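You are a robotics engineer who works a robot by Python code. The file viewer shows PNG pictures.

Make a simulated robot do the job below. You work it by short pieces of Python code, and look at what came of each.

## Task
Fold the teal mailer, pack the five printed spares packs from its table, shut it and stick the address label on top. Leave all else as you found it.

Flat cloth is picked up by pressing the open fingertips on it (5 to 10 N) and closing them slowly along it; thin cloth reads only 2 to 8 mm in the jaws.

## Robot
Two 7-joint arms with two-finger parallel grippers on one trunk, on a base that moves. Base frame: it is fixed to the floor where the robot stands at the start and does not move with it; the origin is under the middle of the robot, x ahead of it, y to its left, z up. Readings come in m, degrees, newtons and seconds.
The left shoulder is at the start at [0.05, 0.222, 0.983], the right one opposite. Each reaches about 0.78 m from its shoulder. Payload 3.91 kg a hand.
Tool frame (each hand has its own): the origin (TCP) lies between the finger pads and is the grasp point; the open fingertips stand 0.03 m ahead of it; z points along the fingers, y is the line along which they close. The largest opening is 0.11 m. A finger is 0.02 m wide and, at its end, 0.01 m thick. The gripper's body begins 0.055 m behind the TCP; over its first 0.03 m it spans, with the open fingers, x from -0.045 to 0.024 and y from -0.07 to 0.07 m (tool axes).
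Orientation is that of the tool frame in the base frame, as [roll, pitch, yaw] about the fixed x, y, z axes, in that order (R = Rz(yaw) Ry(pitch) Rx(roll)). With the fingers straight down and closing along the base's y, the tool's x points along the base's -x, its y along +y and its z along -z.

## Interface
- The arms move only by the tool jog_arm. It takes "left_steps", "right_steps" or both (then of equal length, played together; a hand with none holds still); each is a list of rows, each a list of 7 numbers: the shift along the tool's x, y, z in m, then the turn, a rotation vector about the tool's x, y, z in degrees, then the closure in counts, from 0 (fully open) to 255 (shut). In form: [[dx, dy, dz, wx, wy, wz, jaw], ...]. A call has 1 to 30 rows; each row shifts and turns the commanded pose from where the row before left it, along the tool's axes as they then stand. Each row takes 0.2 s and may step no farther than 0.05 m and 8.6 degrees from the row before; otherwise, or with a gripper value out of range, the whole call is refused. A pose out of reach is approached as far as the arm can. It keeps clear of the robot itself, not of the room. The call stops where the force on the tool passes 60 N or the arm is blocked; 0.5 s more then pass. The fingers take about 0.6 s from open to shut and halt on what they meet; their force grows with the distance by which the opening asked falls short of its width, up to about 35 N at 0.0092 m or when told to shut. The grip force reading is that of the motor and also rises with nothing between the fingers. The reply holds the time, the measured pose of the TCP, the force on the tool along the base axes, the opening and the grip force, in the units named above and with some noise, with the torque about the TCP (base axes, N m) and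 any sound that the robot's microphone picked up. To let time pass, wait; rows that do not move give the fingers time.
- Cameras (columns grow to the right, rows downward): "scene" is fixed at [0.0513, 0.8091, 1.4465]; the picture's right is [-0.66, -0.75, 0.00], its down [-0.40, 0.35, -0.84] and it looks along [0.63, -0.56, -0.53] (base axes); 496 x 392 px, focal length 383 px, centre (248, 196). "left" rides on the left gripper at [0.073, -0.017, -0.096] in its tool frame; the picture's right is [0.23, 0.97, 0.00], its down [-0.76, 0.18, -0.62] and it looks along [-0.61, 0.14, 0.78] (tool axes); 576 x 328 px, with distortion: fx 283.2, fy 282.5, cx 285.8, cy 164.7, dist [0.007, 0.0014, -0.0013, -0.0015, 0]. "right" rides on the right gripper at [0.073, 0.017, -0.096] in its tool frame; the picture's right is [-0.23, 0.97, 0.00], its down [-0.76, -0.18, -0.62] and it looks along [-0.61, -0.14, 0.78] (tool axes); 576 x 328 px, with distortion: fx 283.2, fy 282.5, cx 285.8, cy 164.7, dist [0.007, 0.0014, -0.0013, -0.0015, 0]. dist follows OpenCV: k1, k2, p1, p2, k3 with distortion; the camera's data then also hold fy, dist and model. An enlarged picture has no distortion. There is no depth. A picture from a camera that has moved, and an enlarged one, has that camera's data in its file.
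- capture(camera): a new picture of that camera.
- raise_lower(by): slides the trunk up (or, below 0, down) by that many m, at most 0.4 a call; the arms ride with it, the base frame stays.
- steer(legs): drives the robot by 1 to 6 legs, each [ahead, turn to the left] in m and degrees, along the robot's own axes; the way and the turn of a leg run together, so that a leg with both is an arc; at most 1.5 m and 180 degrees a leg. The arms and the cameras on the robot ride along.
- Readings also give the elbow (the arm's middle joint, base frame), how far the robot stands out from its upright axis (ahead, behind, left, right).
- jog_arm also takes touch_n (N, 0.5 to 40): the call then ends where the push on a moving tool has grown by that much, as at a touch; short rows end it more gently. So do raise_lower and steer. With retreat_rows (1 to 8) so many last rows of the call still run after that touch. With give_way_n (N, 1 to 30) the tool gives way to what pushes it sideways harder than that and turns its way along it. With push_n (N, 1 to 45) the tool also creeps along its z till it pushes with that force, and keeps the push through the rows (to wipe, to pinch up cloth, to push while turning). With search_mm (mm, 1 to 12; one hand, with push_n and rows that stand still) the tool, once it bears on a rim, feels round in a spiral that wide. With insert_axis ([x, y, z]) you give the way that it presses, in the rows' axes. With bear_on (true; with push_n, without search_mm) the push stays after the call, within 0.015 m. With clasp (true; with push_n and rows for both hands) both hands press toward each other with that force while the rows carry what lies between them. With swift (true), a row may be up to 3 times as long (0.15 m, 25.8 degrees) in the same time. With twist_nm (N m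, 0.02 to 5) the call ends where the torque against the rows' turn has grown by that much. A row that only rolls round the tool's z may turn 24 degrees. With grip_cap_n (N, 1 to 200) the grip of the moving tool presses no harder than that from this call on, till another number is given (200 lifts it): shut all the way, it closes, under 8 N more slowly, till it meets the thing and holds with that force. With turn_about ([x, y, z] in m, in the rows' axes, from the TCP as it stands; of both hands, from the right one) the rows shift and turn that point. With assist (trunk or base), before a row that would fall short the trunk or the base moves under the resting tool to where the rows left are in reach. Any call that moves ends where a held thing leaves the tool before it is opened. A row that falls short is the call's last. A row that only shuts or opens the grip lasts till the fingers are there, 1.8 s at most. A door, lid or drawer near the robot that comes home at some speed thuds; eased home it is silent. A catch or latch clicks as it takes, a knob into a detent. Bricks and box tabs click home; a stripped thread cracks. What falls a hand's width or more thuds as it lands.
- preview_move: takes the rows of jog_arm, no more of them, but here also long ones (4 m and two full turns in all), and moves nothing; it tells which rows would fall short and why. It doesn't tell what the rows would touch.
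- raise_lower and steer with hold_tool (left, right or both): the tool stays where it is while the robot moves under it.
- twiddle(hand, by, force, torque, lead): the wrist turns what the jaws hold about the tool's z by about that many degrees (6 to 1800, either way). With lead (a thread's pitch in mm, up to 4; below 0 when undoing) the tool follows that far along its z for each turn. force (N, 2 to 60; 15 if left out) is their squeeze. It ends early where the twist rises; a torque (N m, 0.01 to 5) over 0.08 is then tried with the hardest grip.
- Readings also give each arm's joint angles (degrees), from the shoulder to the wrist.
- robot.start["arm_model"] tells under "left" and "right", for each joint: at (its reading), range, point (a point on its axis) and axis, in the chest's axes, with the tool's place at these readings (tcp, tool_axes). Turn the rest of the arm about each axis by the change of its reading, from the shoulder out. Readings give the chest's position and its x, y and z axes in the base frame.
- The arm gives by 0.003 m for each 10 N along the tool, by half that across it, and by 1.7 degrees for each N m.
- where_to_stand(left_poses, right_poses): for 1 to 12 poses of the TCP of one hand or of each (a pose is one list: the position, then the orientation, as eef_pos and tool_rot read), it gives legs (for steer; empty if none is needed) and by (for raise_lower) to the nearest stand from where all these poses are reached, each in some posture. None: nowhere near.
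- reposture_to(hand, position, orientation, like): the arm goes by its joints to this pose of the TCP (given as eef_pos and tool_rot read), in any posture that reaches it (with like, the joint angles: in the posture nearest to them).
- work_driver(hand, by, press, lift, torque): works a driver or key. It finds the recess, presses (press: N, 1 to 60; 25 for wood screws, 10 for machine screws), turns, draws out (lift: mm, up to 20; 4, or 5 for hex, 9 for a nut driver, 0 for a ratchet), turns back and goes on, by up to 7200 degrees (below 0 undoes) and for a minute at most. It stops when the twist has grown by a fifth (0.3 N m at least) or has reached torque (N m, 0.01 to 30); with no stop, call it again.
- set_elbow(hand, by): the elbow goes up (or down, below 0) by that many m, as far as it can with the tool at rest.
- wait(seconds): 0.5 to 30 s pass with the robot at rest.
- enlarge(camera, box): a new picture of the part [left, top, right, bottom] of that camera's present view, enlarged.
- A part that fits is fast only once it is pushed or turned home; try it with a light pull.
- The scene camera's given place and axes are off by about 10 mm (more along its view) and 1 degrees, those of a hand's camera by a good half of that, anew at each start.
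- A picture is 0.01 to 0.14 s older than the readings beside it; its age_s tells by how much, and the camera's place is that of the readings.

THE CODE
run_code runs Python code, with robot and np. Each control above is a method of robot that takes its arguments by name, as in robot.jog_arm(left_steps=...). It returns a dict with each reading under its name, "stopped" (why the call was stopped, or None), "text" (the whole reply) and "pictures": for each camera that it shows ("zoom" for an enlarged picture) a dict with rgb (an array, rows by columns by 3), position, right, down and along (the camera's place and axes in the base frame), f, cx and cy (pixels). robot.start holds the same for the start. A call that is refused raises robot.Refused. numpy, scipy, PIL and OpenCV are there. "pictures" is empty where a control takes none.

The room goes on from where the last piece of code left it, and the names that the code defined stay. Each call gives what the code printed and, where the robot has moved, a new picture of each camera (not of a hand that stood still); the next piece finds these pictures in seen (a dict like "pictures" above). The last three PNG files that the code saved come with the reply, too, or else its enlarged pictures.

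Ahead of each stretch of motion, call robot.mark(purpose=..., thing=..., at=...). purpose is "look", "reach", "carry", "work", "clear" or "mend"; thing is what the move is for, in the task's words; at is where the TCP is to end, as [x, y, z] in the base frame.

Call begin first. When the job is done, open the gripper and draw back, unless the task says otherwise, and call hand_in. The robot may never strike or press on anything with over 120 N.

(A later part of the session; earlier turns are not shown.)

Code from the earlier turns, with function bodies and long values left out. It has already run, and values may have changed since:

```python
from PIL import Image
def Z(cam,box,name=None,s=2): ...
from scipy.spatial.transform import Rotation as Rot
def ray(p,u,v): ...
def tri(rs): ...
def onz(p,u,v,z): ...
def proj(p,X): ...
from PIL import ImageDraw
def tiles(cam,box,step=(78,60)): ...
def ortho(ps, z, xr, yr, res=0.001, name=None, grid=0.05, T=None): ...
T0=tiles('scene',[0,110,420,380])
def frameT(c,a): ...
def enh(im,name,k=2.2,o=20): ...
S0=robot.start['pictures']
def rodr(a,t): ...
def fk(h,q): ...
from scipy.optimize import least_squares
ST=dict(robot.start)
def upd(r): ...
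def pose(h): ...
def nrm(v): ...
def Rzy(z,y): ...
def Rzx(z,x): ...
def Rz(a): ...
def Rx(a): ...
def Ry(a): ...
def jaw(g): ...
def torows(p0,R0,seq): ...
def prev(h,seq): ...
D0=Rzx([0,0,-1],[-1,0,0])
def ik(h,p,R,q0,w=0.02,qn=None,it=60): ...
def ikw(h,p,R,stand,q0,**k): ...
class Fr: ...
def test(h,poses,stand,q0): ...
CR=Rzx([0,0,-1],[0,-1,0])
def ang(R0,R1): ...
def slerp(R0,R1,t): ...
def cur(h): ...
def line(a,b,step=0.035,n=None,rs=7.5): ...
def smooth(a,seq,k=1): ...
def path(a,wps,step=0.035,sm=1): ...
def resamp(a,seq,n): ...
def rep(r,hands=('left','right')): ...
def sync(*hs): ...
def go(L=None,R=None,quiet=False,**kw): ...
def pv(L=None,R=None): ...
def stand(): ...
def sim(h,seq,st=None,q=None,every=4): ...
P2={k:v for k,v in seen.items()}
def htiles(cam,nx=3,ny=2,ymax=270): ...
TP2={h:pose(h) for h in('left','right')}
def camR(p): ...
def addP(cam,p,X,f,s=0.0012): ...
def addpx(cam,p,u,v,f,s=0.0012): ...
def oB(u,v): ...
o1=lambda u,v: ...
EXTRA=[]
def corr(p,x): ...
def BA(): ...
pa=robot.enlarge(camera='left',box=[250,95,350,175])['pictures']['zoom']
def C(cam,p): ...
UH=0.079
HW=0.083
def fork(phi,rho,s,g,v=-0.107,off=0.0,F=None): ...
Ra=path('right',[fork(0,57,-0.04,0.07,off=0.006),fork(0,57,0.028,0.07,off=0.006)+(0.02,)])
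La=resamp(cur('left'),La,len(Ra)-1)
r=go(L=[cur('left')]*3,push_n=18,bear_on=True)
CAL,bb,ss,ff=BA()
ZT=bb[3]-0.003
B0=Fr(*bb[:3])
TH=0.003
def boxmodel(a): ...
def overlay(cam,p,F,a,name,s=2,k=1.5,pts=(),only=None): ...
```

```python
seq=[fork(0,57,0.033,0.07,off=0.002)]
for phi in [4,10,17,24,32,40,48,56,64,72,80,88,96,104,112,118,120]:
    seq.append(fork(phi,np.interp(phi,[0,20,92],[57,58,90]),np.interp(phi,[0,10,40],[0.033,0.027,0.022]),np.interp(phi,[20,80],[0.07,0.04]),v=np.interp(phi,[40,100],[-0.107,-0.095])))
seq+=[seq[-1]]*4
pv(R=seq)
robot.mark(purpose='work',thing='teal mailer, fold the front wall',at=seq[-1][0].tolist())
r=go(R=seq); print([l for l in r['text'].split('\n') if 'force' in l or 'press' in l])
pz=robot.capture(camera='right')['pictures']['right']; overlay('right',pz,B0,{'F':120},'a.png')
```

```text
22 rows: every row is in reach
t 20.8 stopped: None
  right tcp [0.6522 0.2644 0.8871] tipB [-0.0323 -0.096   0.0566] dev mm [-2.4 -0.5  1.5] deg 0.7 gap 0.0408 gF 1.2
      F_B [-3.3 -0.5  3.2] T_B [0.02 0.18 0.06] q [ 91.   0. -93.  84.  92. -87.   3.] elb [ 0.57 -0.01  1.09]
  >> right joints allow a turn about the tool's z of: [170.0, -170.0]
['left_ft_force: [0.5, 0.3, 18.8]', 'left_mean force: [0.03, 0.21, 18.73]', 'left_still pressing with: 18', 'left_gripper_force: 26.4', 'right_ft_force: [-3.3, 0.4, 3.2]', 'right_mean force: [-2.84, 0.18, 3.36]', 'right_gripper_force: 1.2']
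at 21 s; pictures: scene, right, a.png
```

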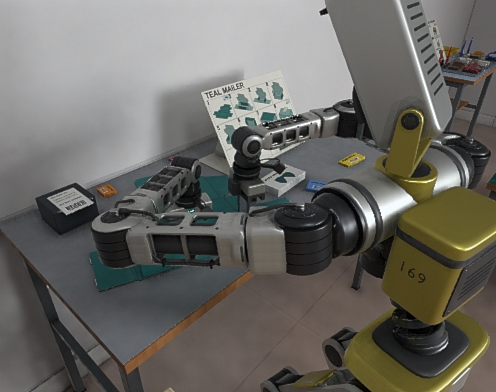

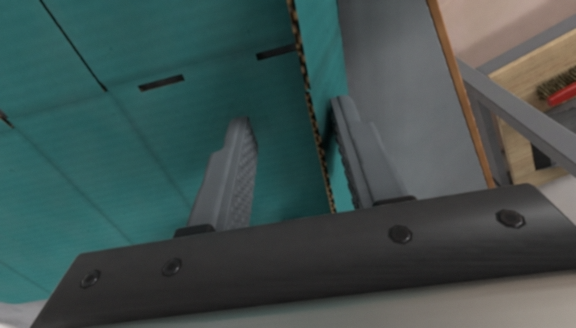

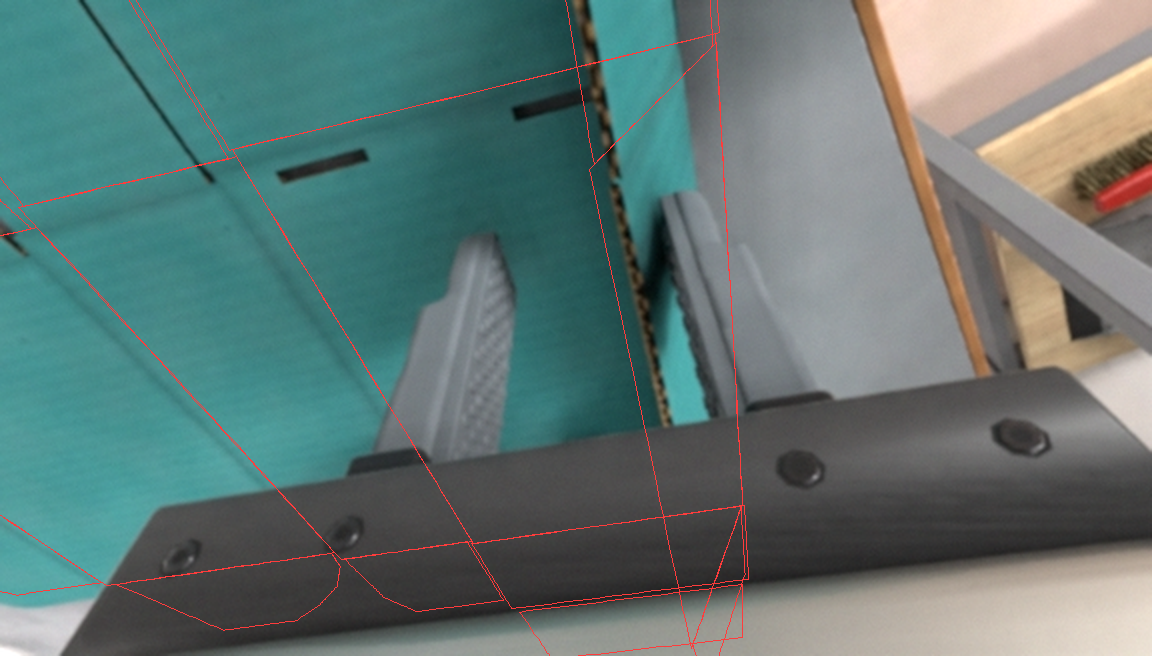

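```python
pl_=robot.capture(camera='left')['pictures']['left']
overlay('left',pl_,B0,{'F':120},'a.png')
ps=robot.enlarge(camera='scene',box=[80,150,300,310])['pictures']['zoom']
overlay('scene',ps,B0,{'F':120},'b.png')
def pick(cam,p,u,v,z,s=2): return onz(C(cam,p),u/s,v/s,z)
sRB=pick('right',pz,323,166,ZT+TH); sl=pick('right',pz,213,182,ZT+TH); print(B0.inv(sRB),B0.inv(sl),B0.inv(pick('right',pz,514,114,ZT+TH)))
```

```text
[ 0.0522 -0.1114  0.003 ] [ 0.0908 -0.1143  0.003 ] [-0.0146 -0.1138  0.003 ]
at 21 s; pictures: a.png, b.png
```

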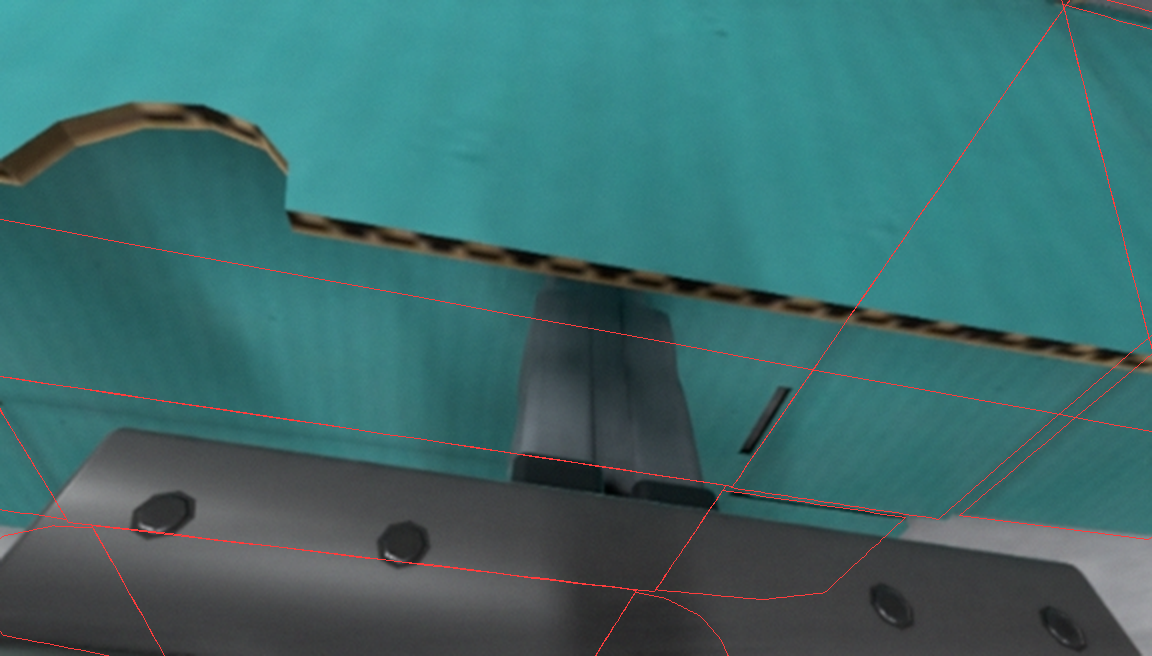

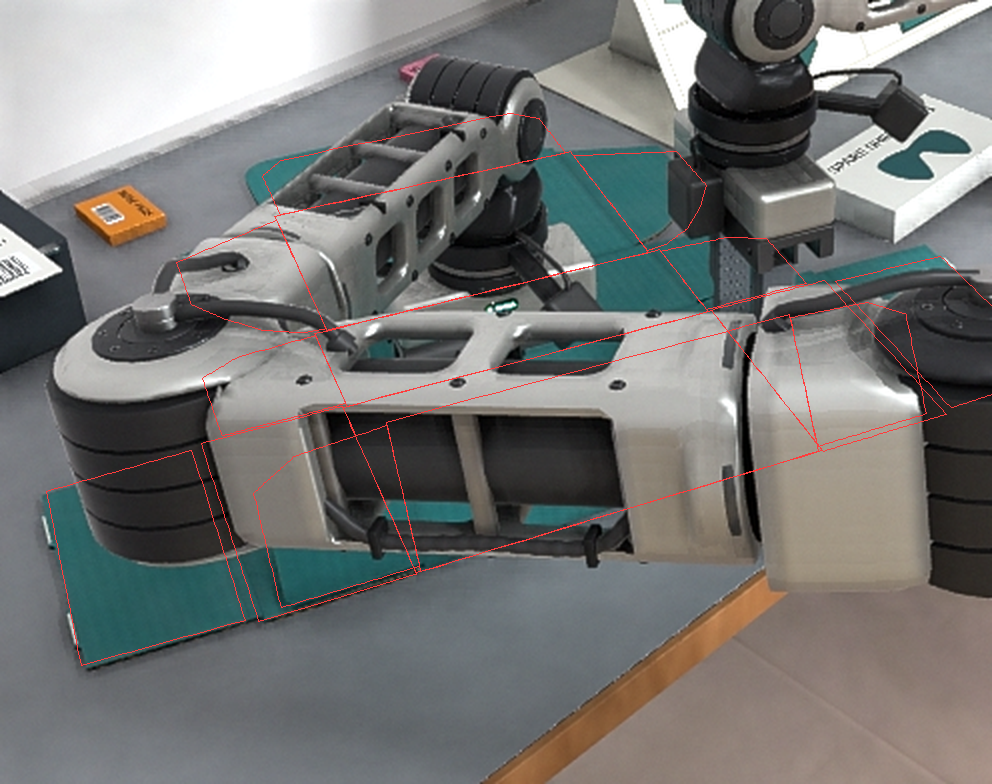

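```python
def fit(obs,F0,a0,free,pose_free=True,prior=0.02,verbose=True):
    # obs: (cam,pic,u,v,feat) ; feat: 3-tuple of floats (box frame point) | (poly,i) vertex | (poly,i,j) edge | (poly,i,j,t) point on edge
    rs=[ray(C(c,p),u,v) for c,p,u,v,f in obs]
    def res(x):
        F=Fr(*x[:3]); a=dict(a0); a.update(zip(free,x[3:])); M=boxmodel(a); r=[]
        for (o,d),ob in zip(rs,obs):
            f=ob[4]
            if isinstance(f[0],str) and len(f)==3:
                A=F.p(M[f[0]][f[1]]);B=F.p(M[f[0]][f[2]]); n=nrm(np.cross(d,B-A)); r.append((A-o)@n)
            else:
                if isinstance(f[0],str): X=M[f[0]][f[1]] if len(f)==2 else M[f[0]][f[1]]*(1-f[3])+M[f[0]][f[2]]*f[3]
                else: X=np.array(f,float)
                e1=nrm(np.cross(d,[0.3,0.2,1])); e2=np.cross(d,e1); X=F.p(X)-o; r+=[X@e1,X@e2]
        k=0.001/(prior if pose_free else 1e-5)
        return np.r_[np.array(r),k*(x[0]-F0.c[0]),k*(x[1]-F0.c[1]),k*0.2*np.radians(x[2]-F0.a)]*1000
    o=least_squares(res,np.r_[F0.c[:2],F0.a,[a0.get(k,0) for k in free]],x_scale=[.01,.01,2]+[5]*len(free))
    a=dict(a0); a.update({k:round(float(v),1) for k,v in zip(free,o.x[3:])})
    if verbose: print('pose',o.x[:3],a,'res mm',np.round(o.fun[:-3],1))
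    return Fr(*o.x[:3]),a
def O(cam,p,s,*items): return [(cam,p,u/s,v/s,f) for u,v,f in items]
obs=O('right',pz,2,(323,166,(0.0418,-0.1164,TH)),(213,182,(0.0805,-0.1205,TH)),(514,114,(-0.0255,-0.1164,TH)),(606,120,('F',1,2)),(665,420,('F',1,2)))+\
    O('left',pl_,2,(765,420,(0.0418,0.1164,TH)),(292,219,('F',1,2,0.546)),(800,310,('F',1,2)))+O('scene',ps,2,(79,665,(-0.073,0.2932,TH)),(43,493,(0.073,0.2932,TH)))
B0b,A=fit(obs,B0,{'F':115},['F'])
overlay('right',pz,B0b,A,'a.png')
```

```text
pose [  0.7159   0.3487 -13.8555] {'F': 107.8} res mm [ 1.1  0.9  1.3  0.6  0.2  1.2 -0.3 -1.9 -0.2 -2.5 -1.8 -1.4  1.   0.9  1.6 -2.1 -0.4]
at 21 s; pictures: a.png
```

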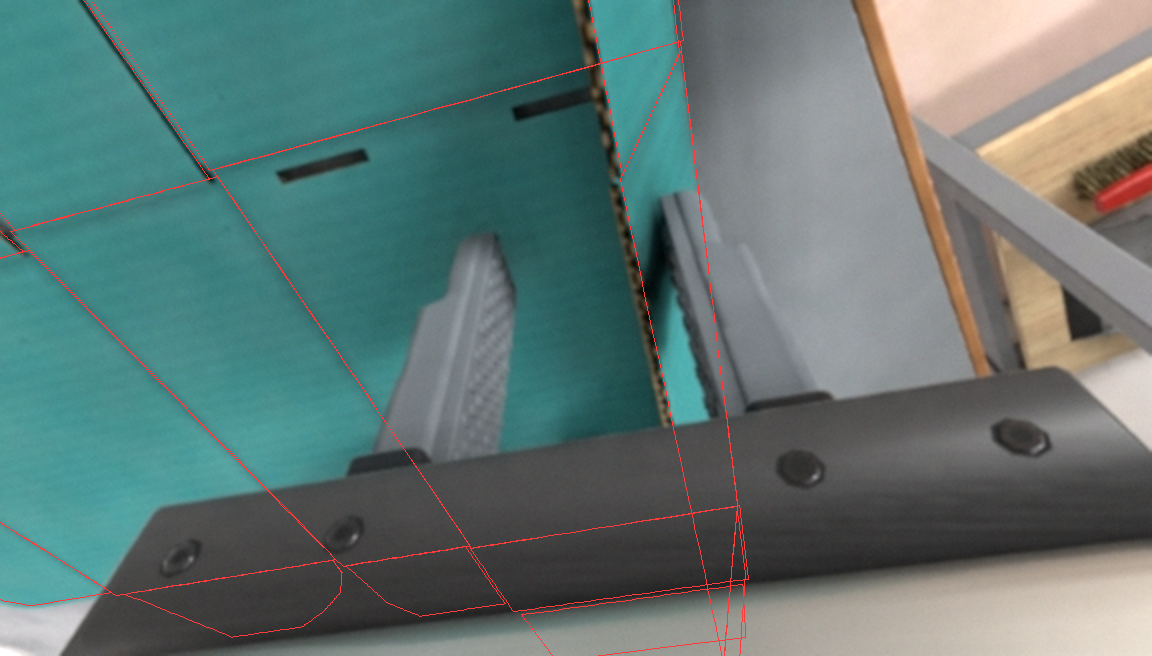

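```python
print(ST['left_eef_pos'],B0.inv(pose('left')[0]))
BF=B0b
seq=[fork(phi,90,0.022,0.04,v=-0.095,F=BF) for phi in (114,119,122,122)]
robot.mark(purpose='work',thing='teal mailer, fold the front wall',at=seq[-1][0].tolist())
r=go(R=seq+[seq[-1]]*2); print([l for l in r['text'].split('\n') if 'mean' in l])
pz=robot.capture(camera='right')['pictures']['right']; overlay('right',pz,BF,{'F':122},'a.png')
seq=path('right',[BF.tip((-0.066,-0.088,0.054),CR,0.055)+(0.012,),BF.tip((-0.079,-0.080,0.027),CR,0.06)+(0.012,)])
robot.mark(purpose='reach',thing='teal mailer, front wall',at=seq[-1][0].tolist())
r=go(R=seq+[seq[-1]]*3); print([l for l in r['text'].split('\n') if 'mean' in l])
pz2=robot.capture(camera='right')['pictures']['right']; overlay('right',pz2,BF,{'F':90},'b.png')
pl2=robot.capture(camera='left')['pictures']['left']; overlay('left',pl2,BF,{'F':90},'c.png')
```

```text
[0.7214, 0.3976, 0.8336] [-0.0014  0.0508  0.0331]
t 22.1 stopped: None
  right tcp [0.6627 0.2629 0.8859] tipB [-0.0313 -0.096   0.0554] dev mm [-3.3 -0.2  1.4] deg 0.3 gap 0.0409 gF 1.4
      F_B [-3.6 -1.2 -0.7] T_B [-0.02  0.12  0.06] q [ 91.  -0. -93.  82.  92. -87.  -1.] elb [ 0.57 -0.01  1.09]
  >> right joints allow a turn about the tool's z of: [170.0, -170.0]
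['left_mean force: [0.05, -0.17, 18.49]', 'right_mean force: [-4.0, 1.19, -0.29]']
t 24.9 stopped: None
  right tcp [0.6173 0.2899 0.8584] tipB [-0.0818 -0.0807  0.0279] dev mm [-2.7 -0.   0.9] deg 0.3 gap 0.06 gF 0.2
      F_B [-2.   0.2  0.7] T_B [ 0.01  0.02 -0.03] q [ 88.  -4. -95.  88.  88. -85.   8.] elb [0.57 0.01 1.07]
  >> right joints allow a turn about the tool's z of: [160.0, -180.0]
['left_mean force: [-0.06, 0.15, 19.2]', 'right_mean force: [-0.91, 0.03, 0.5]']
at 25 s; pictures: scene, right, a.png, b.png, c.png
```

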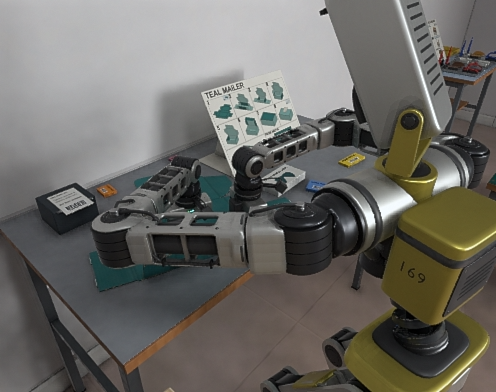

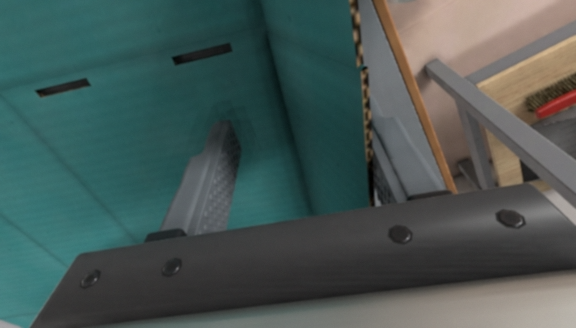

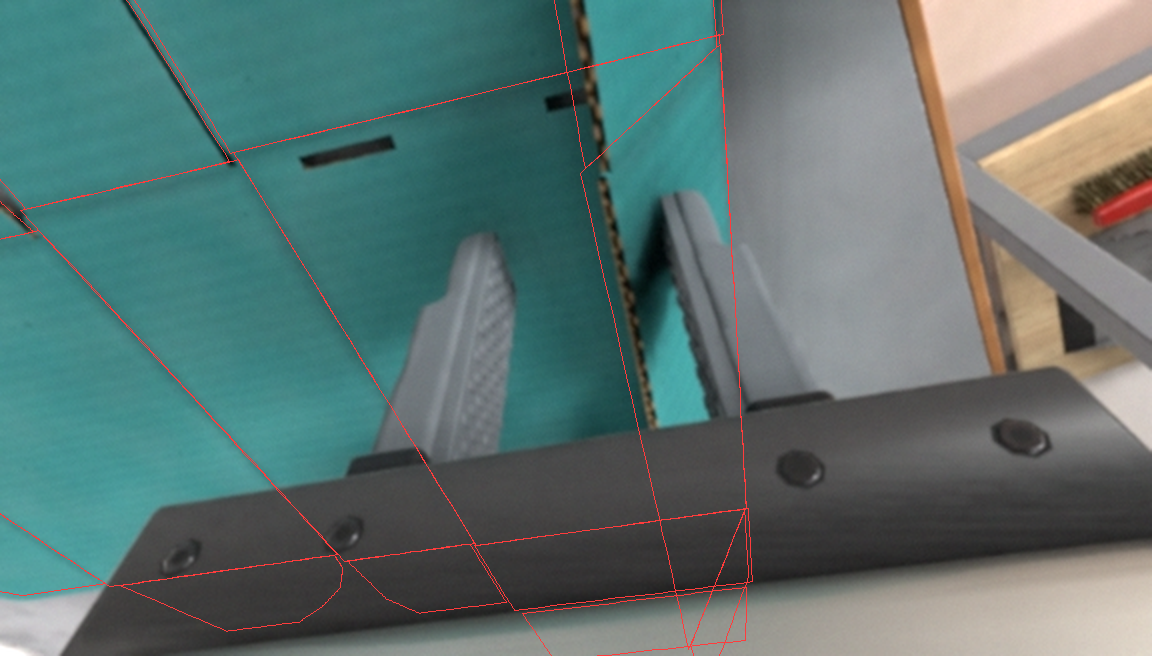

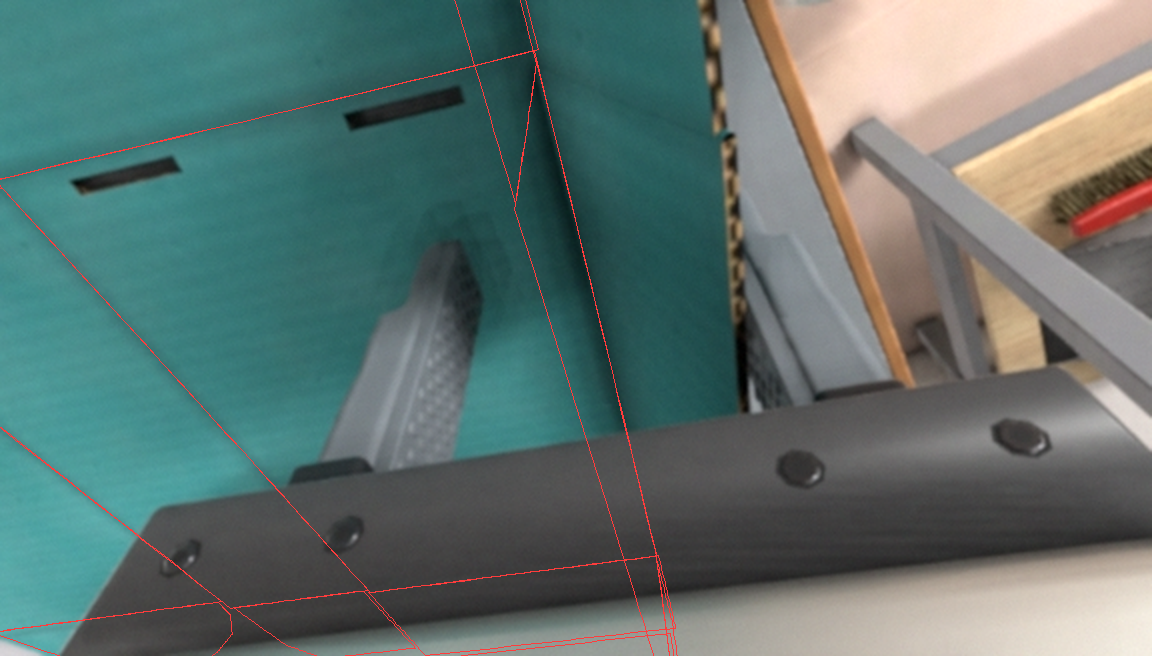

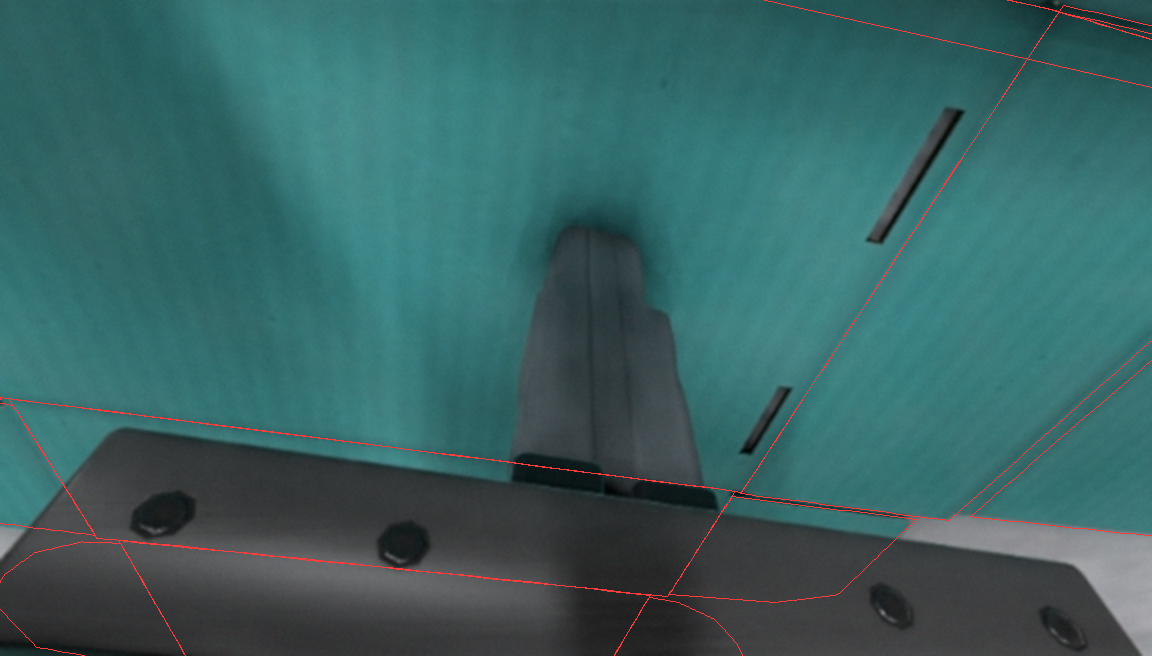

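```python
obs=O('right',pz2,2,(404,108,(-0.0418,-0.1164,TH)),(126,175,(0.0418,-0.1164,TH)),(730,138,('F',1)),(741,400,('F',1,2)))+O('left',pl2,2,(765,420,(0.0418,0.1164,TH)),(915,175,(-0.0418,0.1164,TH)))
B0c,A=fit(obs,BF,{'F':70},['F'])
r=upd(robot.wait(seconds=2.5)); print(r['text'])
Z('right',[320,60,420,215],'a.png')
```

```text
pose [  0.7141   0.3479 -13.5129] {'F': 68.9} res mm [ 0.3  0.9  0.8  0.4  0.4  0.4 -0.3 -0.9 -1.  -0.2 -1.3]
time: 27.4
left_eef_pos: [0.7215, 0.3975, 0.8336]
left_tool_rot: [179.8, 0.4, 164.3]
left_ft_force: [-0.4, 0.4, 19.6]
left_mean force: [-0.26, 0.0, 18.72]
left_still pressing with: 18
left_torque: [0.01, 0.11, 0.0]
left_finger_gap: 0.0001
left_gripper_force: 27.2
left_joint angles: [79.1, 49.6, -87.3, 101.5, 81.6, -85.6, 42.9]
left_elbow: [0.5536, 0.6333, 1.0453]
right_eef_pos: [0.6191, 0.2901, 0.8563]
right_tool_rot: [179.7, -0.2, -103.8]
right_ft_force: [-1.2, 0.6, 0.0]
right_mean force: [-0.93, 0.44, 0.73]
right_torque: [-0.01, -0.02, 0.02]
right_finger_gap: 0.06
right_gripper_force: 0.4
right_joint angles: [87.7, -3.6, -94.8, 87.4, 88.3, -85.4, 8.3]
right_elbow: [0.5749, 0.0077, 1.0719]
trunk travel left (down, up): [-0.327, 0.156]
robot x, y, heading: [0.2478, 0.2262, -6.5]
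stands out: [0.494, 0.293, 0.498, 0.293]
chest position: [0.2504, 0.2269, 1.0839]
chest axes: [[0.9936, -0.1134, 0.0015], [0.1134, 0.9936, 0.0007], [-0.0016, -0.0005, 1.0]]
at 27 s; pictures: scene, a.png
```

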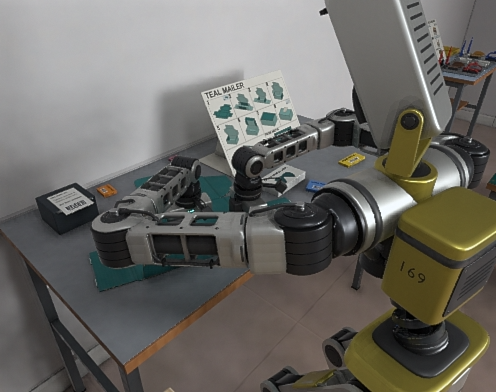

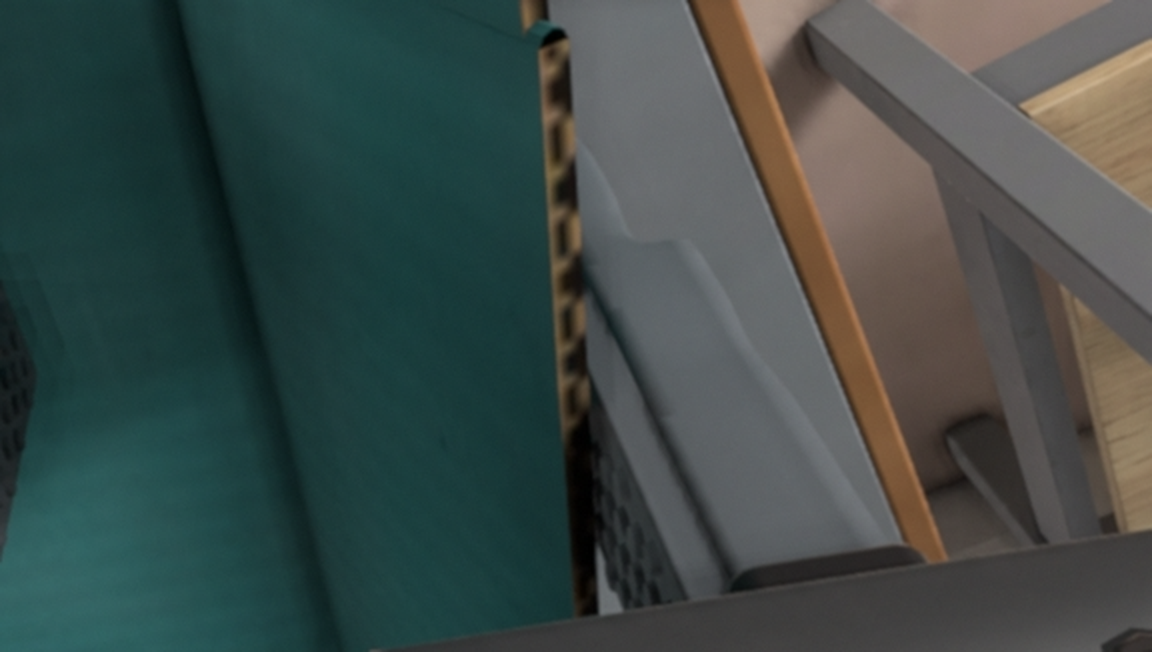

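```python
def toolpt(cam,p,u,v,tp,axis,val):
    o,d=ray(C(cam,p),u,v); P,R=tp; o=(o-P)@R; d=d@R; return o+d*(val-o[axis])/d[axis]
for nm,uv in dict(tipL=(415,155),stepinL=(348,401),stepoutL=(327,401),tipR=(722,210),stepinR=(760,458),stepoutR=(852,503)).items():
    print(nm,toolpt('left',pa,uv[0]/2,uv[1]/2,TP2['left'],0,0.009))
for nm,uv in dict(blkL=(257,228),blkL2=(301,231),blkR=(357,243),blkR2=(318,240),thickL=(258,226),thickR=(351,241)).items():
    print(nm,toolpt('left',P2['left'],*uv,TP2['left'],0,0.0125),toolpt('left',P2['left'],*uv,TP2['left'],0,0.01))
print('rail',[toolpt('left',P2['left'],*uv,TP2['left'],2,-0.055) for uv in[(57,214),(537,282)]])
# hand boxes in the tool frame: (xlo,xhi,ylo,yhi,zlo,zhi)
def handboxes(h,g):
    cy=-0.017 if h=='left' else 0.017
    b={}
    for s,n in((1,'+'),(-1,'-')):
        for nm,x,t,z in(('tip',.01,.010,(.01,.03)),('fin',.01,.015,(-.04,.01)),('blk',.014,.016,(-.055,-.04))):
            y=sorted([s*g/2,s*(g/2+t)]); b[nm+n]=(-x,x,y[0],y[1],z[0],z[1])
    w=max(.056,g/2+.016)
    b['rail']=(-.024,.024,-w,w,-.075,-.055); b['house']=(-.028,.028,-.058,.058,-.11,-.075); b['motor']=(-.05,-.02,-.025,.025,-.11,-.06)
    b['cam']=(.055,.10,cy-.022,cy+.022,-.125,-.085); b['wrist']=(-.045,.045,-.045,.045,-.235,-.11)
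    return b
def drawhand(im,q,h,tp,g,s):
    d=ImageDraw.Draw(im)
    for nm,b in handboxes(h,g).items():
        V=np.array([[b[i],b[2+j],b[4+k]] for i in(0,1) for j in(0,1) for k in(0,1)])@tp[1].T+tp[0]; uv=proj(q,V)*s
        for i in range(8):
            for m in(1,2,4):
                if not i&m: d.line([tuple(uv[i]),tuple(uv[i|m])],fill=(255,255,0))
ps=robot.enlarge(camera='scene',box=[205,115,315,215])['pictures']['zoom']
im=overlay('scene',ps,B0c,None,'a.png'); drawhand(im,C('scene',ps),'right',pose('right'),0.06,2); im.save('a.png')
ps0=[t for t in T0 if 0<proj(t,np.array(robot.start['left_eef_pos'])+[0,0,.07])[0]<496 and 0<proj(t,np.array(robot.start['left_eef_pos'])+[0,0,.07])[1]<392][0]
tp0=(np.array(robot.start['left_eef_pos']),Rot.from_euler('xyz',robot.start['left_tool_rot'],degrees=True).as_matrix())
im=overlay('scene',ps0,B0c,None,'b.png'); drawhand(im,C('scene',ps0),'left',tp0,0.11,2); im.save('b.png')
```

```text
tipL [ 0.009  -0.0097  0.0283]
stepinL [ 0.009  -0.0125  0.0018]
stepoutL [ 0.009  -0.0136  0.0014]
tipR [0.009  0.0093 0.0294]
stepinR [0.009  0.0093 0.0038]
stepoutR [0.009  0.014  0.0013]
blkL [ 0.0125 -0.0152 -0.0444] [ 0.01   -0.015  -0.0424]
blkL2 [ 0.0125 -0.0027 -0.0431] [ 0.01   -0.002  -0.0411]
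blkR [ 0.0125  0.0139 -0.0444] [ 0.01    0.0153 -0.0424]
blkR2 [ 0.0125  0.0022 -0.0454] [ 0.01    0.0031 -0.0434]
thickL [ 0.0125 -0.015  -0.0436] [ 0.01   -0.0147 -0.0416]
thickR [ 0.0125  0.0122 -0.044 ] [ 0.01    0.0135 -0.042 ]
rail [array([ 0.0208, -0.0571, -0.055 ]), array([ 0.0212,  0.0579, -0.055 ])]
at 27 s; pictures: a.png, b.png
```

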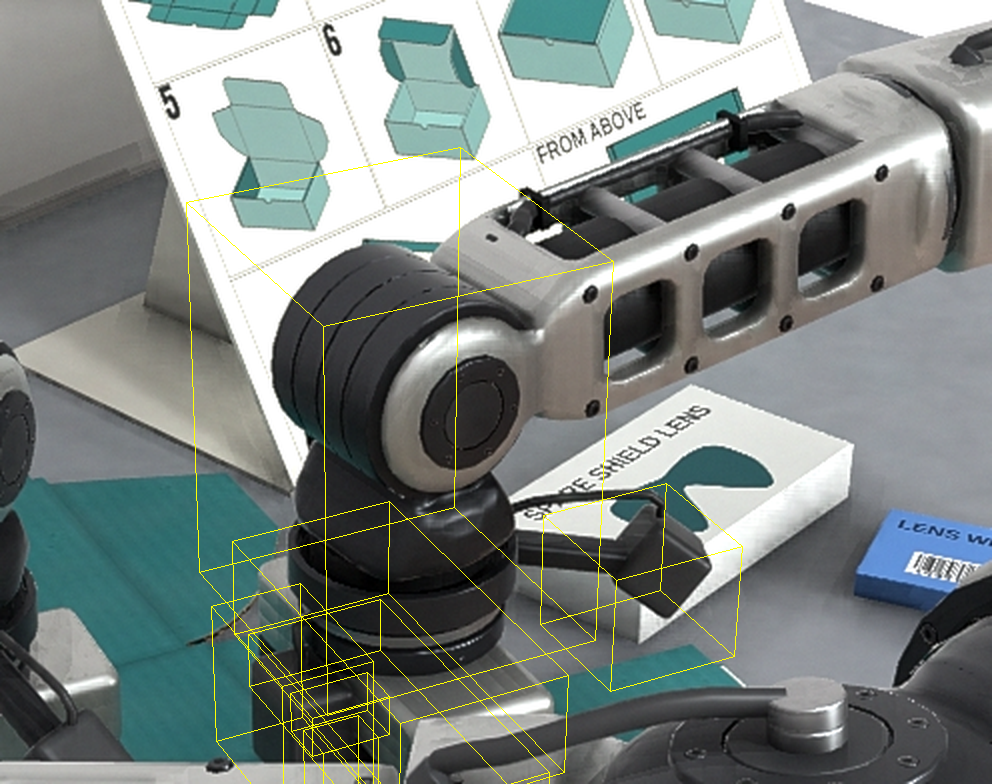

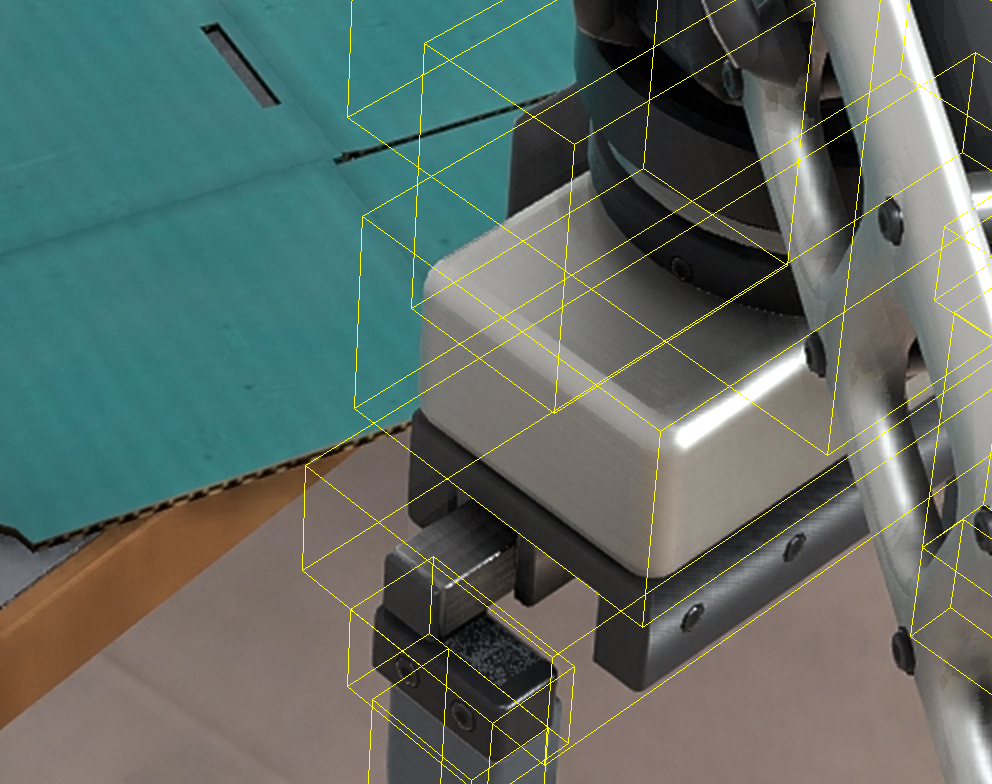

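```python
def handboxes(h,g):
    cy=-0.017 if h=='left' else 0.017
    b={}
    for s,n in((1,'+'),(-1,'-')):
        for nm,x,t,z in(('tip',.01,.010,(.002,.03)),('fin',.01,.015,(-.043,.002)),('blk',.013,.016,(-.055,-.043))):
            y=sorted([s*g/2,s*(g/2+t)]); b[nm+n]=(-x,x,y[0],y[1],z[0],z[1])
    w=max(.058,g/2+.016)
    b['rail']=(-.024,.024,-w,w,-.07,-.055); b['house']=(-.024,.024,-.058,.058,-.10,-.07); b['motor']=(-.046,-.02,-.025,.025,-.11,-.058)
    b['cam']=(.06,.098,cy-.02,cy+.02,-.125,-.088); b['wrist']=(-.04,.04,-.04,.04,-.23,-.10)
    return b
from matplotlib.path import Path as MPath
def polypts(P,st=0.006):
    e1=nrm(P[1]-P[0]); n=nrm(sum(np.cross(P[i]-P[0],P[i+1]-P[0]) for i in range(1,len(P)-1))); e2=np.cross(n,e1)
    q=np.stack([(P-P[0])@e1,(P-P[0])@e2],1); g=np.mgrid[q[:,0].min():q[:,0].max():st,q[:,1].min():q[:,1].max():st].reshape(2,-1).T
    g=g[MPath(q).contains_points(g)]
    E=[np.linspace(P[i],P[(i+1)%len(P)],int(np.linalg.norm(P[i]-P[(i+1)%len(P)])/0.002)+2) for i in range(len(P))]
    return np.vstack([P[0]+g[:,:1]*e1+g[:,1:]*e2]+E)
def boxpts(c,a,sx,sy,z0,z1,st=0.008):
    g=np.mgrid[-sx/2:sx/2:complex(0,int(sx/st)+2),-sy/2:sy/2:complex(0,int(sy/st)+2),z0:z1:complex(0,int((z1-z0)/st)+2)].reshape(3,-1).T
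    return g@Rz(a).T+[c[0],c[1],0]
OBST={'white':boxpts((0.79,-0.013),10,0.083,0.158,ZT,0.828),'disp':boxpts((1.05,0.59),6,0.15,0.125,ZT,0.895)}
cb=np.array([[0.914,0.089,ZT],[0.958,-0.335,ZT]]); up=Rz(6)@np.array([np.sin(np.radians(25)),0,np.cos(np.radians(25))])*0.31
OBST['card']=polypts(np.array([cb[0],cb[1],cb[1]+up,cb[0]+up]),0.01)
def tabledist(X): return (X[...,0]-0.511)*0.9945+(X[...,1]-0.695)*0.1045
def sdbox(X,b):
    lo=np.array(b[0::2]);hi=np.array(b[1::2]); q=np.abs(X-(lo+hi)/2)-(hi-lo)/2
    return np.linalg.norm(np.maximum(q,0),axis=1)+np.minimum(q.max(1),0)
def clear(h,w,F,a,thr=0.008,skip=()):
    p,R,g=w[:3]; hb=handboxes(h,g); out=[]
    S={k:polypts(P)@F.R.T+F.c for k,P in boxmodel(a).items() if k not in skip} if a is not None else {}
    for k,X in list(S.items())+list(OBST.items()):
        if k in skip: continue
        Xl=(X-p)@R; Xl=Xl[np.linalg.norm(Xl,axis=1)<0.27]
        if not len(Xl): continue
        for nm,b in hb.items():
            d=sdbox(Xl,b).min()-(0.0015 if k in S else 0)
            if d<thr: out.append('%s/%s %.1f'%(nm,k,d*1000))
    for nm,b in hb.items():
        V=np.array([[b[i],b[2+j],b[4+k]] for i in(0,1) for j in(0,1) for k in(0,1)])@R.T+p; V=V[tabledist(V)>-0.005]
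        if len(V) and V[:,2].min()-ZT<thr: out.append('%s/table %.1f'%(nm,1000*(V[:,2].min()-ZT)))
    return out
BF=B0c
def earpose(F,al,su,sv,Rl,r=0.05,z=0.052,g=0.0,extra=0.0):
    # su=-1 front, +1 back ; sv=+1 left, -1 right ; wall upright
    a=np.radians(al); e=np.array([-su*np.sin(a),sv*np.cos(a),0]); n=np.array([-su*np.cos(a),-sv*np.sin(a),0])
    d=0.0015+0.01*(abs(n@Rl[:,0])+abs(n@Rl[:,1]))+extra
    return F.tip(np.array([su*UH,sv*0.12,z])+r*e-d*n,Rl,g)
Rclose=path('right',[BF.tip((-0.0785,-0.079,0.027),CR,0.0)+(0.01,)]); Rclose=line(cur('right'),Rclose[-1],n=5)
La=path('left',[BF.tip((-0.008,0.055,0.03),D0)+(0.02,),BF.tip((-0.055,0.212,0.052),D0),BF.tip((-0.088,0.222,0.052),D0)+(0.025,),earpose(BF,0,-1,1,D0,r=0.06,extra=0.012)+(0.025,)])
als=list(np.arange(5,140,12))+[141,143]
Lf=[earpose(BF,al,-1,1,D0) for al in als]
for w in La: print(BF.inv(w[0]),clear('left',w,BF,{'F':90}))
for al,w in zip(als,Lf): print(al,clear('left',w,BF,{'F':90,'eFL':al}))
sim('left',La+Lf,every=3)
```

```text
Traceback (most recent call last):
  File "code31", line 11, in <module>
    from matplotlib.path import Path as MPath
ModuleNotFoundError: No module named 'matplotlib'
at 27 s; pictures: none, as the robot has not moved
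```

```python
def inpoly(q,g):
    ins=np.zeros(len(g),bool)
    for i in range(len(q)):
        a,b=q[i],q[(i+1)%len(q)]
        ins^=((a[1]>g[:,1])!=(b[1]>g[:,1]))&(g[:,0]<(b[0]-a[0])*(g[:,1]-a[1])/(b[1]-a[1]+1e-15)+a[0])
    return ins
def polypts(P,st=0.006):
    e1=nrm(P[1]-P[0]); n=nrm(sum(np.cross(P[i]-P[0],P[i+1]-P[0]) for i in range(1,len(P)-1))); e2=np.cross(n,e1)
    q=np.stack([(P-P[0])@e1,(P-P[0])@e2],1); g=np.mgrid[q[:,0].min():q[:,0].max():st,q[:,1].min():q[:,1].max():st].reshape(2,-1).T
    g=g[inpoly(q,g)]
    E=[np.linspace(P[i],P[(i+1)%len(P)],int(np.linalg.norm(P[i]-P[(i+1)%len(P)])/0.002)+2) for i in range(len(P))]
    return np.vstack([P[0]+g[:,:1]*e1+g[:,1:]*e2]+E)
def boxpts(c,a,sx,sy,z0,z1,st=0.008):
    g=np.mgrid[-sx/2:sx/2:complex(0,int(sx/st)+2),-sy/2:sy/2:complex(0,int(sy/st)+2),z0:z1:complex(0,int((z1-z0)/st)+2)].reshape(3,-1).T
    return g@Rz(a).T+[c[0],c[1],0]
OBST={'white':boxpts((0.79,-0.013),10,0.083,0.158,ZT,0.828),'disp':boxpts((1.05,0.59),6,0.15,0.125,ZT,0.895)}
cb=np.array([[0.914,0.089,ZT],[0.958,-0.335,ZT]]); up=Rz(6)@np.array([np.sin(np.radians(25)),0,np.cos(np.radians(25))])*0.31
OBST['card']=polypts(np.array([cb[0],cb[1],cb[1]+up,cb[0]+up]),0.01)
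def tabledist(X): return (X[...,0]-0.511)*0.9945+(X[...,1]-0.695)*0.1045
def sdbox(X,b):
    lo=np.array(b[0::2]);hi=np.array(b[1::2]); q=np.abs(X-(lo+hi)/2)-(hi-lo)/2
    return np.linalg.norm(np.maximum(q,0),axis=1)+np.minimum(q.max(1),0)
def clear(h,w,F,a,thr=0.008,skip=()):
    p,R,g=w[:3]; hb=handboxes(h,g); out=[]
    S={k:polypts(P)@F.R.T+F.c for k,P in boxmodel(a).items() if k not in skip} if a is not None else {}
    for k,X in list(S.items())+list(OBST.items()):
        if k in skip: continue
        Xl=(X-p)@R; Xl=Xl[np.linalg.norm(Xl,axis=1)<0.27]
        if not len(Xl): continue
        for nm,b in hb.items():
            d=sdbox(Xl,b).min()-(0.0015 if k in S else 0)
            if d<thr: out.append('%s/%s %.1f'%(nm,k,d*1000))
    for nm,b in hb.items():
        V=np.array([[b[i],b[2+j],b[4+k]] for i in(0,1) for j in(0,1) for k in(0,1)])@R.T+p; V=V[tabledist(V)>-0.005]
        if len(V) and V[:,2].min()-ZT<thr: out.append('%s/table %.1f'%(nm,1000*(V[:,2].min()-ZT)))
    return out
BF=B0c
def earpose(F,al,su,sv,Rl,r=0.05,z=0.052,g=0.0,extra=0.0):
    a=np.radians(al); e=np.array([-su*np.sin(a),sv*np.cos(a),0]); n=np.array([-su*np.cos(a),-sv*np.sin(a),0])
    d=0.0015+0.01*(abs(n@Rl[:,0])+abs(n@Rl[:,1]))+extra
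    return F.tip(np.array([su*UH,sv*0.12,z])+r*e-d*n,Rl,g)
Rclose=line(cur('right'),BF.tip((-0.0785,-0.079,0.027),CR,0.0),n=5)
La=path('left',[BF.tip((-0.008,0.055,0.03),D0)+(0.02,),BF.tip((-0.055,0.215,0.052),D0),BF.tip((-0.092,0.225,0.052),D0)+(0.025,),earpose(BF,0,-1,1,D0,r=0.06,extra=0.012)+(0.025,)])
als=list(np.arange(5,140,12))+[141,143]
Lf=[earpose(BF,al,-1,1,D0) for al in als]
for w in La: print(BF.inv(w[0]),clear('left',w,BF,{'F':90}))
for al,w in zip(als,Lf): print(al,clear('left',w,BF,{'F':90,'eFL':al}))
sim('left',La+Lf,every=3)
overlay('scene',S0['scene'],B0,{},'a.png',pts=list(OBST['card'][::15])+list(OBST['white'][::25]))
```

```text
[-0.0074  0.0523  0.0465] []
[-0.0102  0.0623  0.0577] []
[-0.0174  0.087   0.0644] []
[-0.0268  0.119   0.0688] []
[-0.0362  0.151   0.0732] []
[-0.0456  0.183   0.0776] []
[-0.0573  0.2083  0.0809] []
[-0.0735  0.22    0.082 ] []
[-0.0887  0.2181  0.082 ] []
[-0.0973  0.2025  0.082 ] ['tip-/eFL 6.7']
[-0.1025  0.18    0.082 ] []
5 ['tip+/eFL 0.9', 'fin+/eFL 1.1', 'tip-/eFL 0.1', 'fin-/eFL -0.4']
17 ['tip+/eFL 3.0', 'fin+/eFL 3.3', 'tip-/eFL 0.2', 'fin-/eFL -1.4']
29 ['tip+/eFL 4.9', 'fin+/eFL 5.4', 'tip-/eFL 0.0', 'fin-/eFL -1.5']
41 ['tip+/eFL 6.6', 'fin+/eFL 7.3', 'tip-/eFL 0.3', 'fin-/eFL -1.3']
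53 ['tip-/eFL 0.0', 'fin-/eFL -1.2']
65 ['tip-/eFL 0.0', 'fin-/eFL -1.2']
77 ['tip-/eFL 0.1', 'fin-/eFL -1.5']
89 ['tip-/eFL 0.0', 'fin-/eFL -1.6']
101 ['tip-/eFL 0.0', 'fin-/eFL -1.4']
113 ['tip-/eFL 0.1', 'fin-/eFL -1.2']
125 ['tip-/eFL 0.1', 'fin-/eFL -1.0']
137 ['tip+/eFL 6.9', 'fin+/eFL 6.9', 'tip-/eFL 0.1', 'fin-/eFL -0.0']
141 ['tip+/eFL 6.3', 'fin+/eFL 6.3', 'tip-/eFL 0.0', 'fin-/eFL 0.3']
143 ['tip+/eFL 6.0', 'fin+/eFL 6.0', 'tip-/eFL 0.0', 'fin-/eFL 0.5']
   0 e=0.000 [ 81.  51. -86. 102.  83. -87.  44.] elb [0.55 0.63 1.05] d=0.40
   3 e=0.000 [ 82.  61. -85. 104.  86. -89.  35.] elb [0.51 0.67 1.06] d=0.39
   6 e=0.000 [ 83.  74. -84. 102.  88. -90.  21.] elb [0.46 0.71 1.07] d=0.40
   9 e=0.000 [ 82.  81. -84. 111.  88. -89.  23.] elb [0.42 0.72 1.08] d=0.36
   12 e=0.000 [ 83.  75. -84. 111.  88. -90.  29.] elb [0.45 0.71 1.07] d=0.37
   15 e=0.000 [ 83.  69. -84. 105.  88. -90.  29.] elb [0.48 0.7  1.07] d=0.39
   18 e=0.000 [ 84.  63. -84. 104.  87. -91.  33.] elb [0.5  0.68 1.07] d=0.39
   21 e=0.000 [ 84.  60. -84. 106.  87. -91.  38.] elb [0.52 0.67 1.07] d=0.39
   24 e=0.000 [ 84.  60. -84. 109.  87. -91.  42.] elb [0.52 0.67 1.07] d=0.37
at 27 s; pictures: a.png
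```

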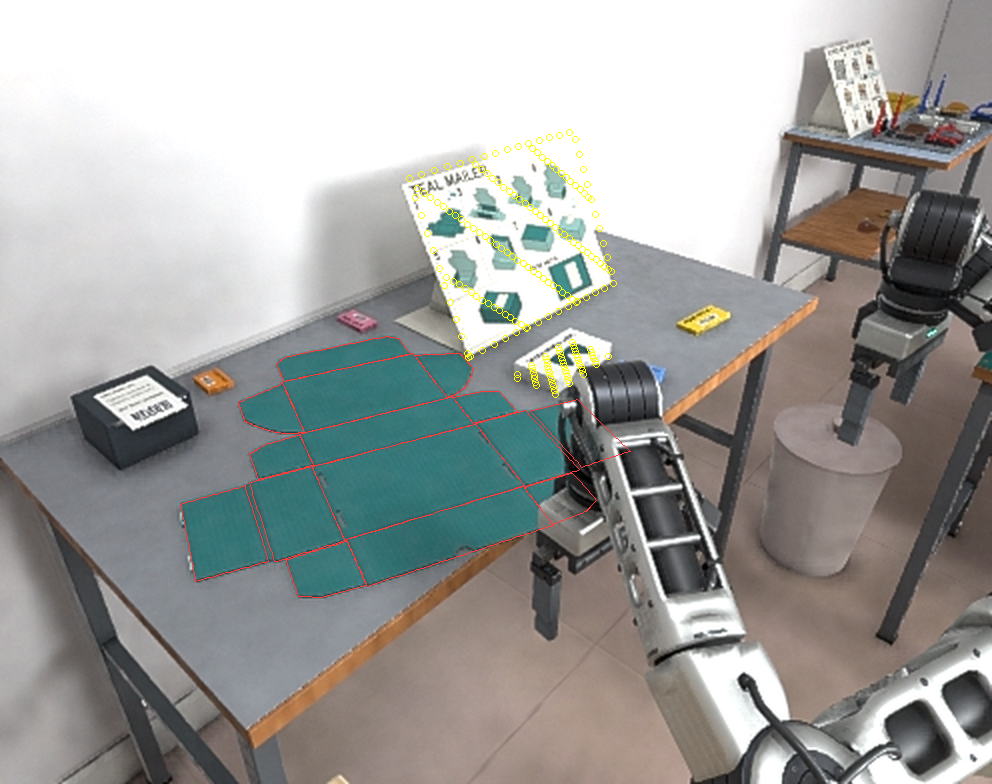

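```python
robot.mark(purpose='work',thing='teal mailer, hold the front wall upright',at=Rclose[-1][0].tolist())
r=go(R=Rclose+[Rclose[-1]]*2)
sync('left')
La=path('left',[BF.tip((-0.008,0.055,0.03),D0)+(0.02,),BF.tip((-0.055,0.215,0.052),D0),BF.tip((-0.092,0.225,0.052),D0)+(0.025,),earpose(BF,0,-1,1,D0,r=0.06,extra=0.012)+(0.025,)])
robot.mark(purpose='reach',thing='teal mailer, left front ear',at=La[-1][0].tolist())
r=go(L=La); rep(r,('right',))
pl2=robot.capture(camera='left')['pictures']['left']; overlay('left',pl2,BF,{'F':90},'a.png')
pz2=robot.capture(camera='right')['pictures']['right']; overlay('right',pz2,BF,{'F':90},'b.png')
```

```text
t 28.9 stopped: None
  right tcp [0.6194 0.2897 0.8558] tipB [-0.0784 -0.0788  0.0253] dev mm [ 0.1  0.2 -1.7] deg 0.2 gap 0.0028 gF 35.0
      F_B [1.  1.7 1.5] T_B [-0.05 -0.14 -0.17] q [ 88.  -4. -95.  88.  88. -85.   8.] elb [0.57 0.01 1.07]
  >> right joints allow a turn about the tool's z of: [160.0, -180.0]
t 31.5 stopped: None
  left tcp [0.6531 0.5465 0.8739] tipB [-0.1059  0.1789  0.0434] dev mm [-3.4 -0.4 -8.6] deg 0.4 gap 0.0001 gF 26.8
      F_B [-0.1 -0.9  0.3] T_B [ 0.   -0.02  0.  ] q [ 78.  80. -81. 116.  87. -89.  28.] elb [0.43 0.73 1.07]
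  >> left joints allow a turn about the tool's z of: [200.0, -140.0]
t 31.5 stopped: None
  right tcp [0.6195 0.2896 0.8558] tipB [-0.0783 -0.0788  0.0253] dev mm [ 0.2  0.1 -1.7] deg 0.2 gap 0.0028 gF 34.6
      F_B [0.2 0.5 1.9] T_B [-0.   -0.11 -0.07] q [ 88.  -4. -95.  88.  88. -85.   8.] elb [0.58 0.   1.07]
  >> left joints allow a turn about the tool's z of: [200.0, -140.0]
at 32 s; pictures: scene, right, left, a.png, b.png
```

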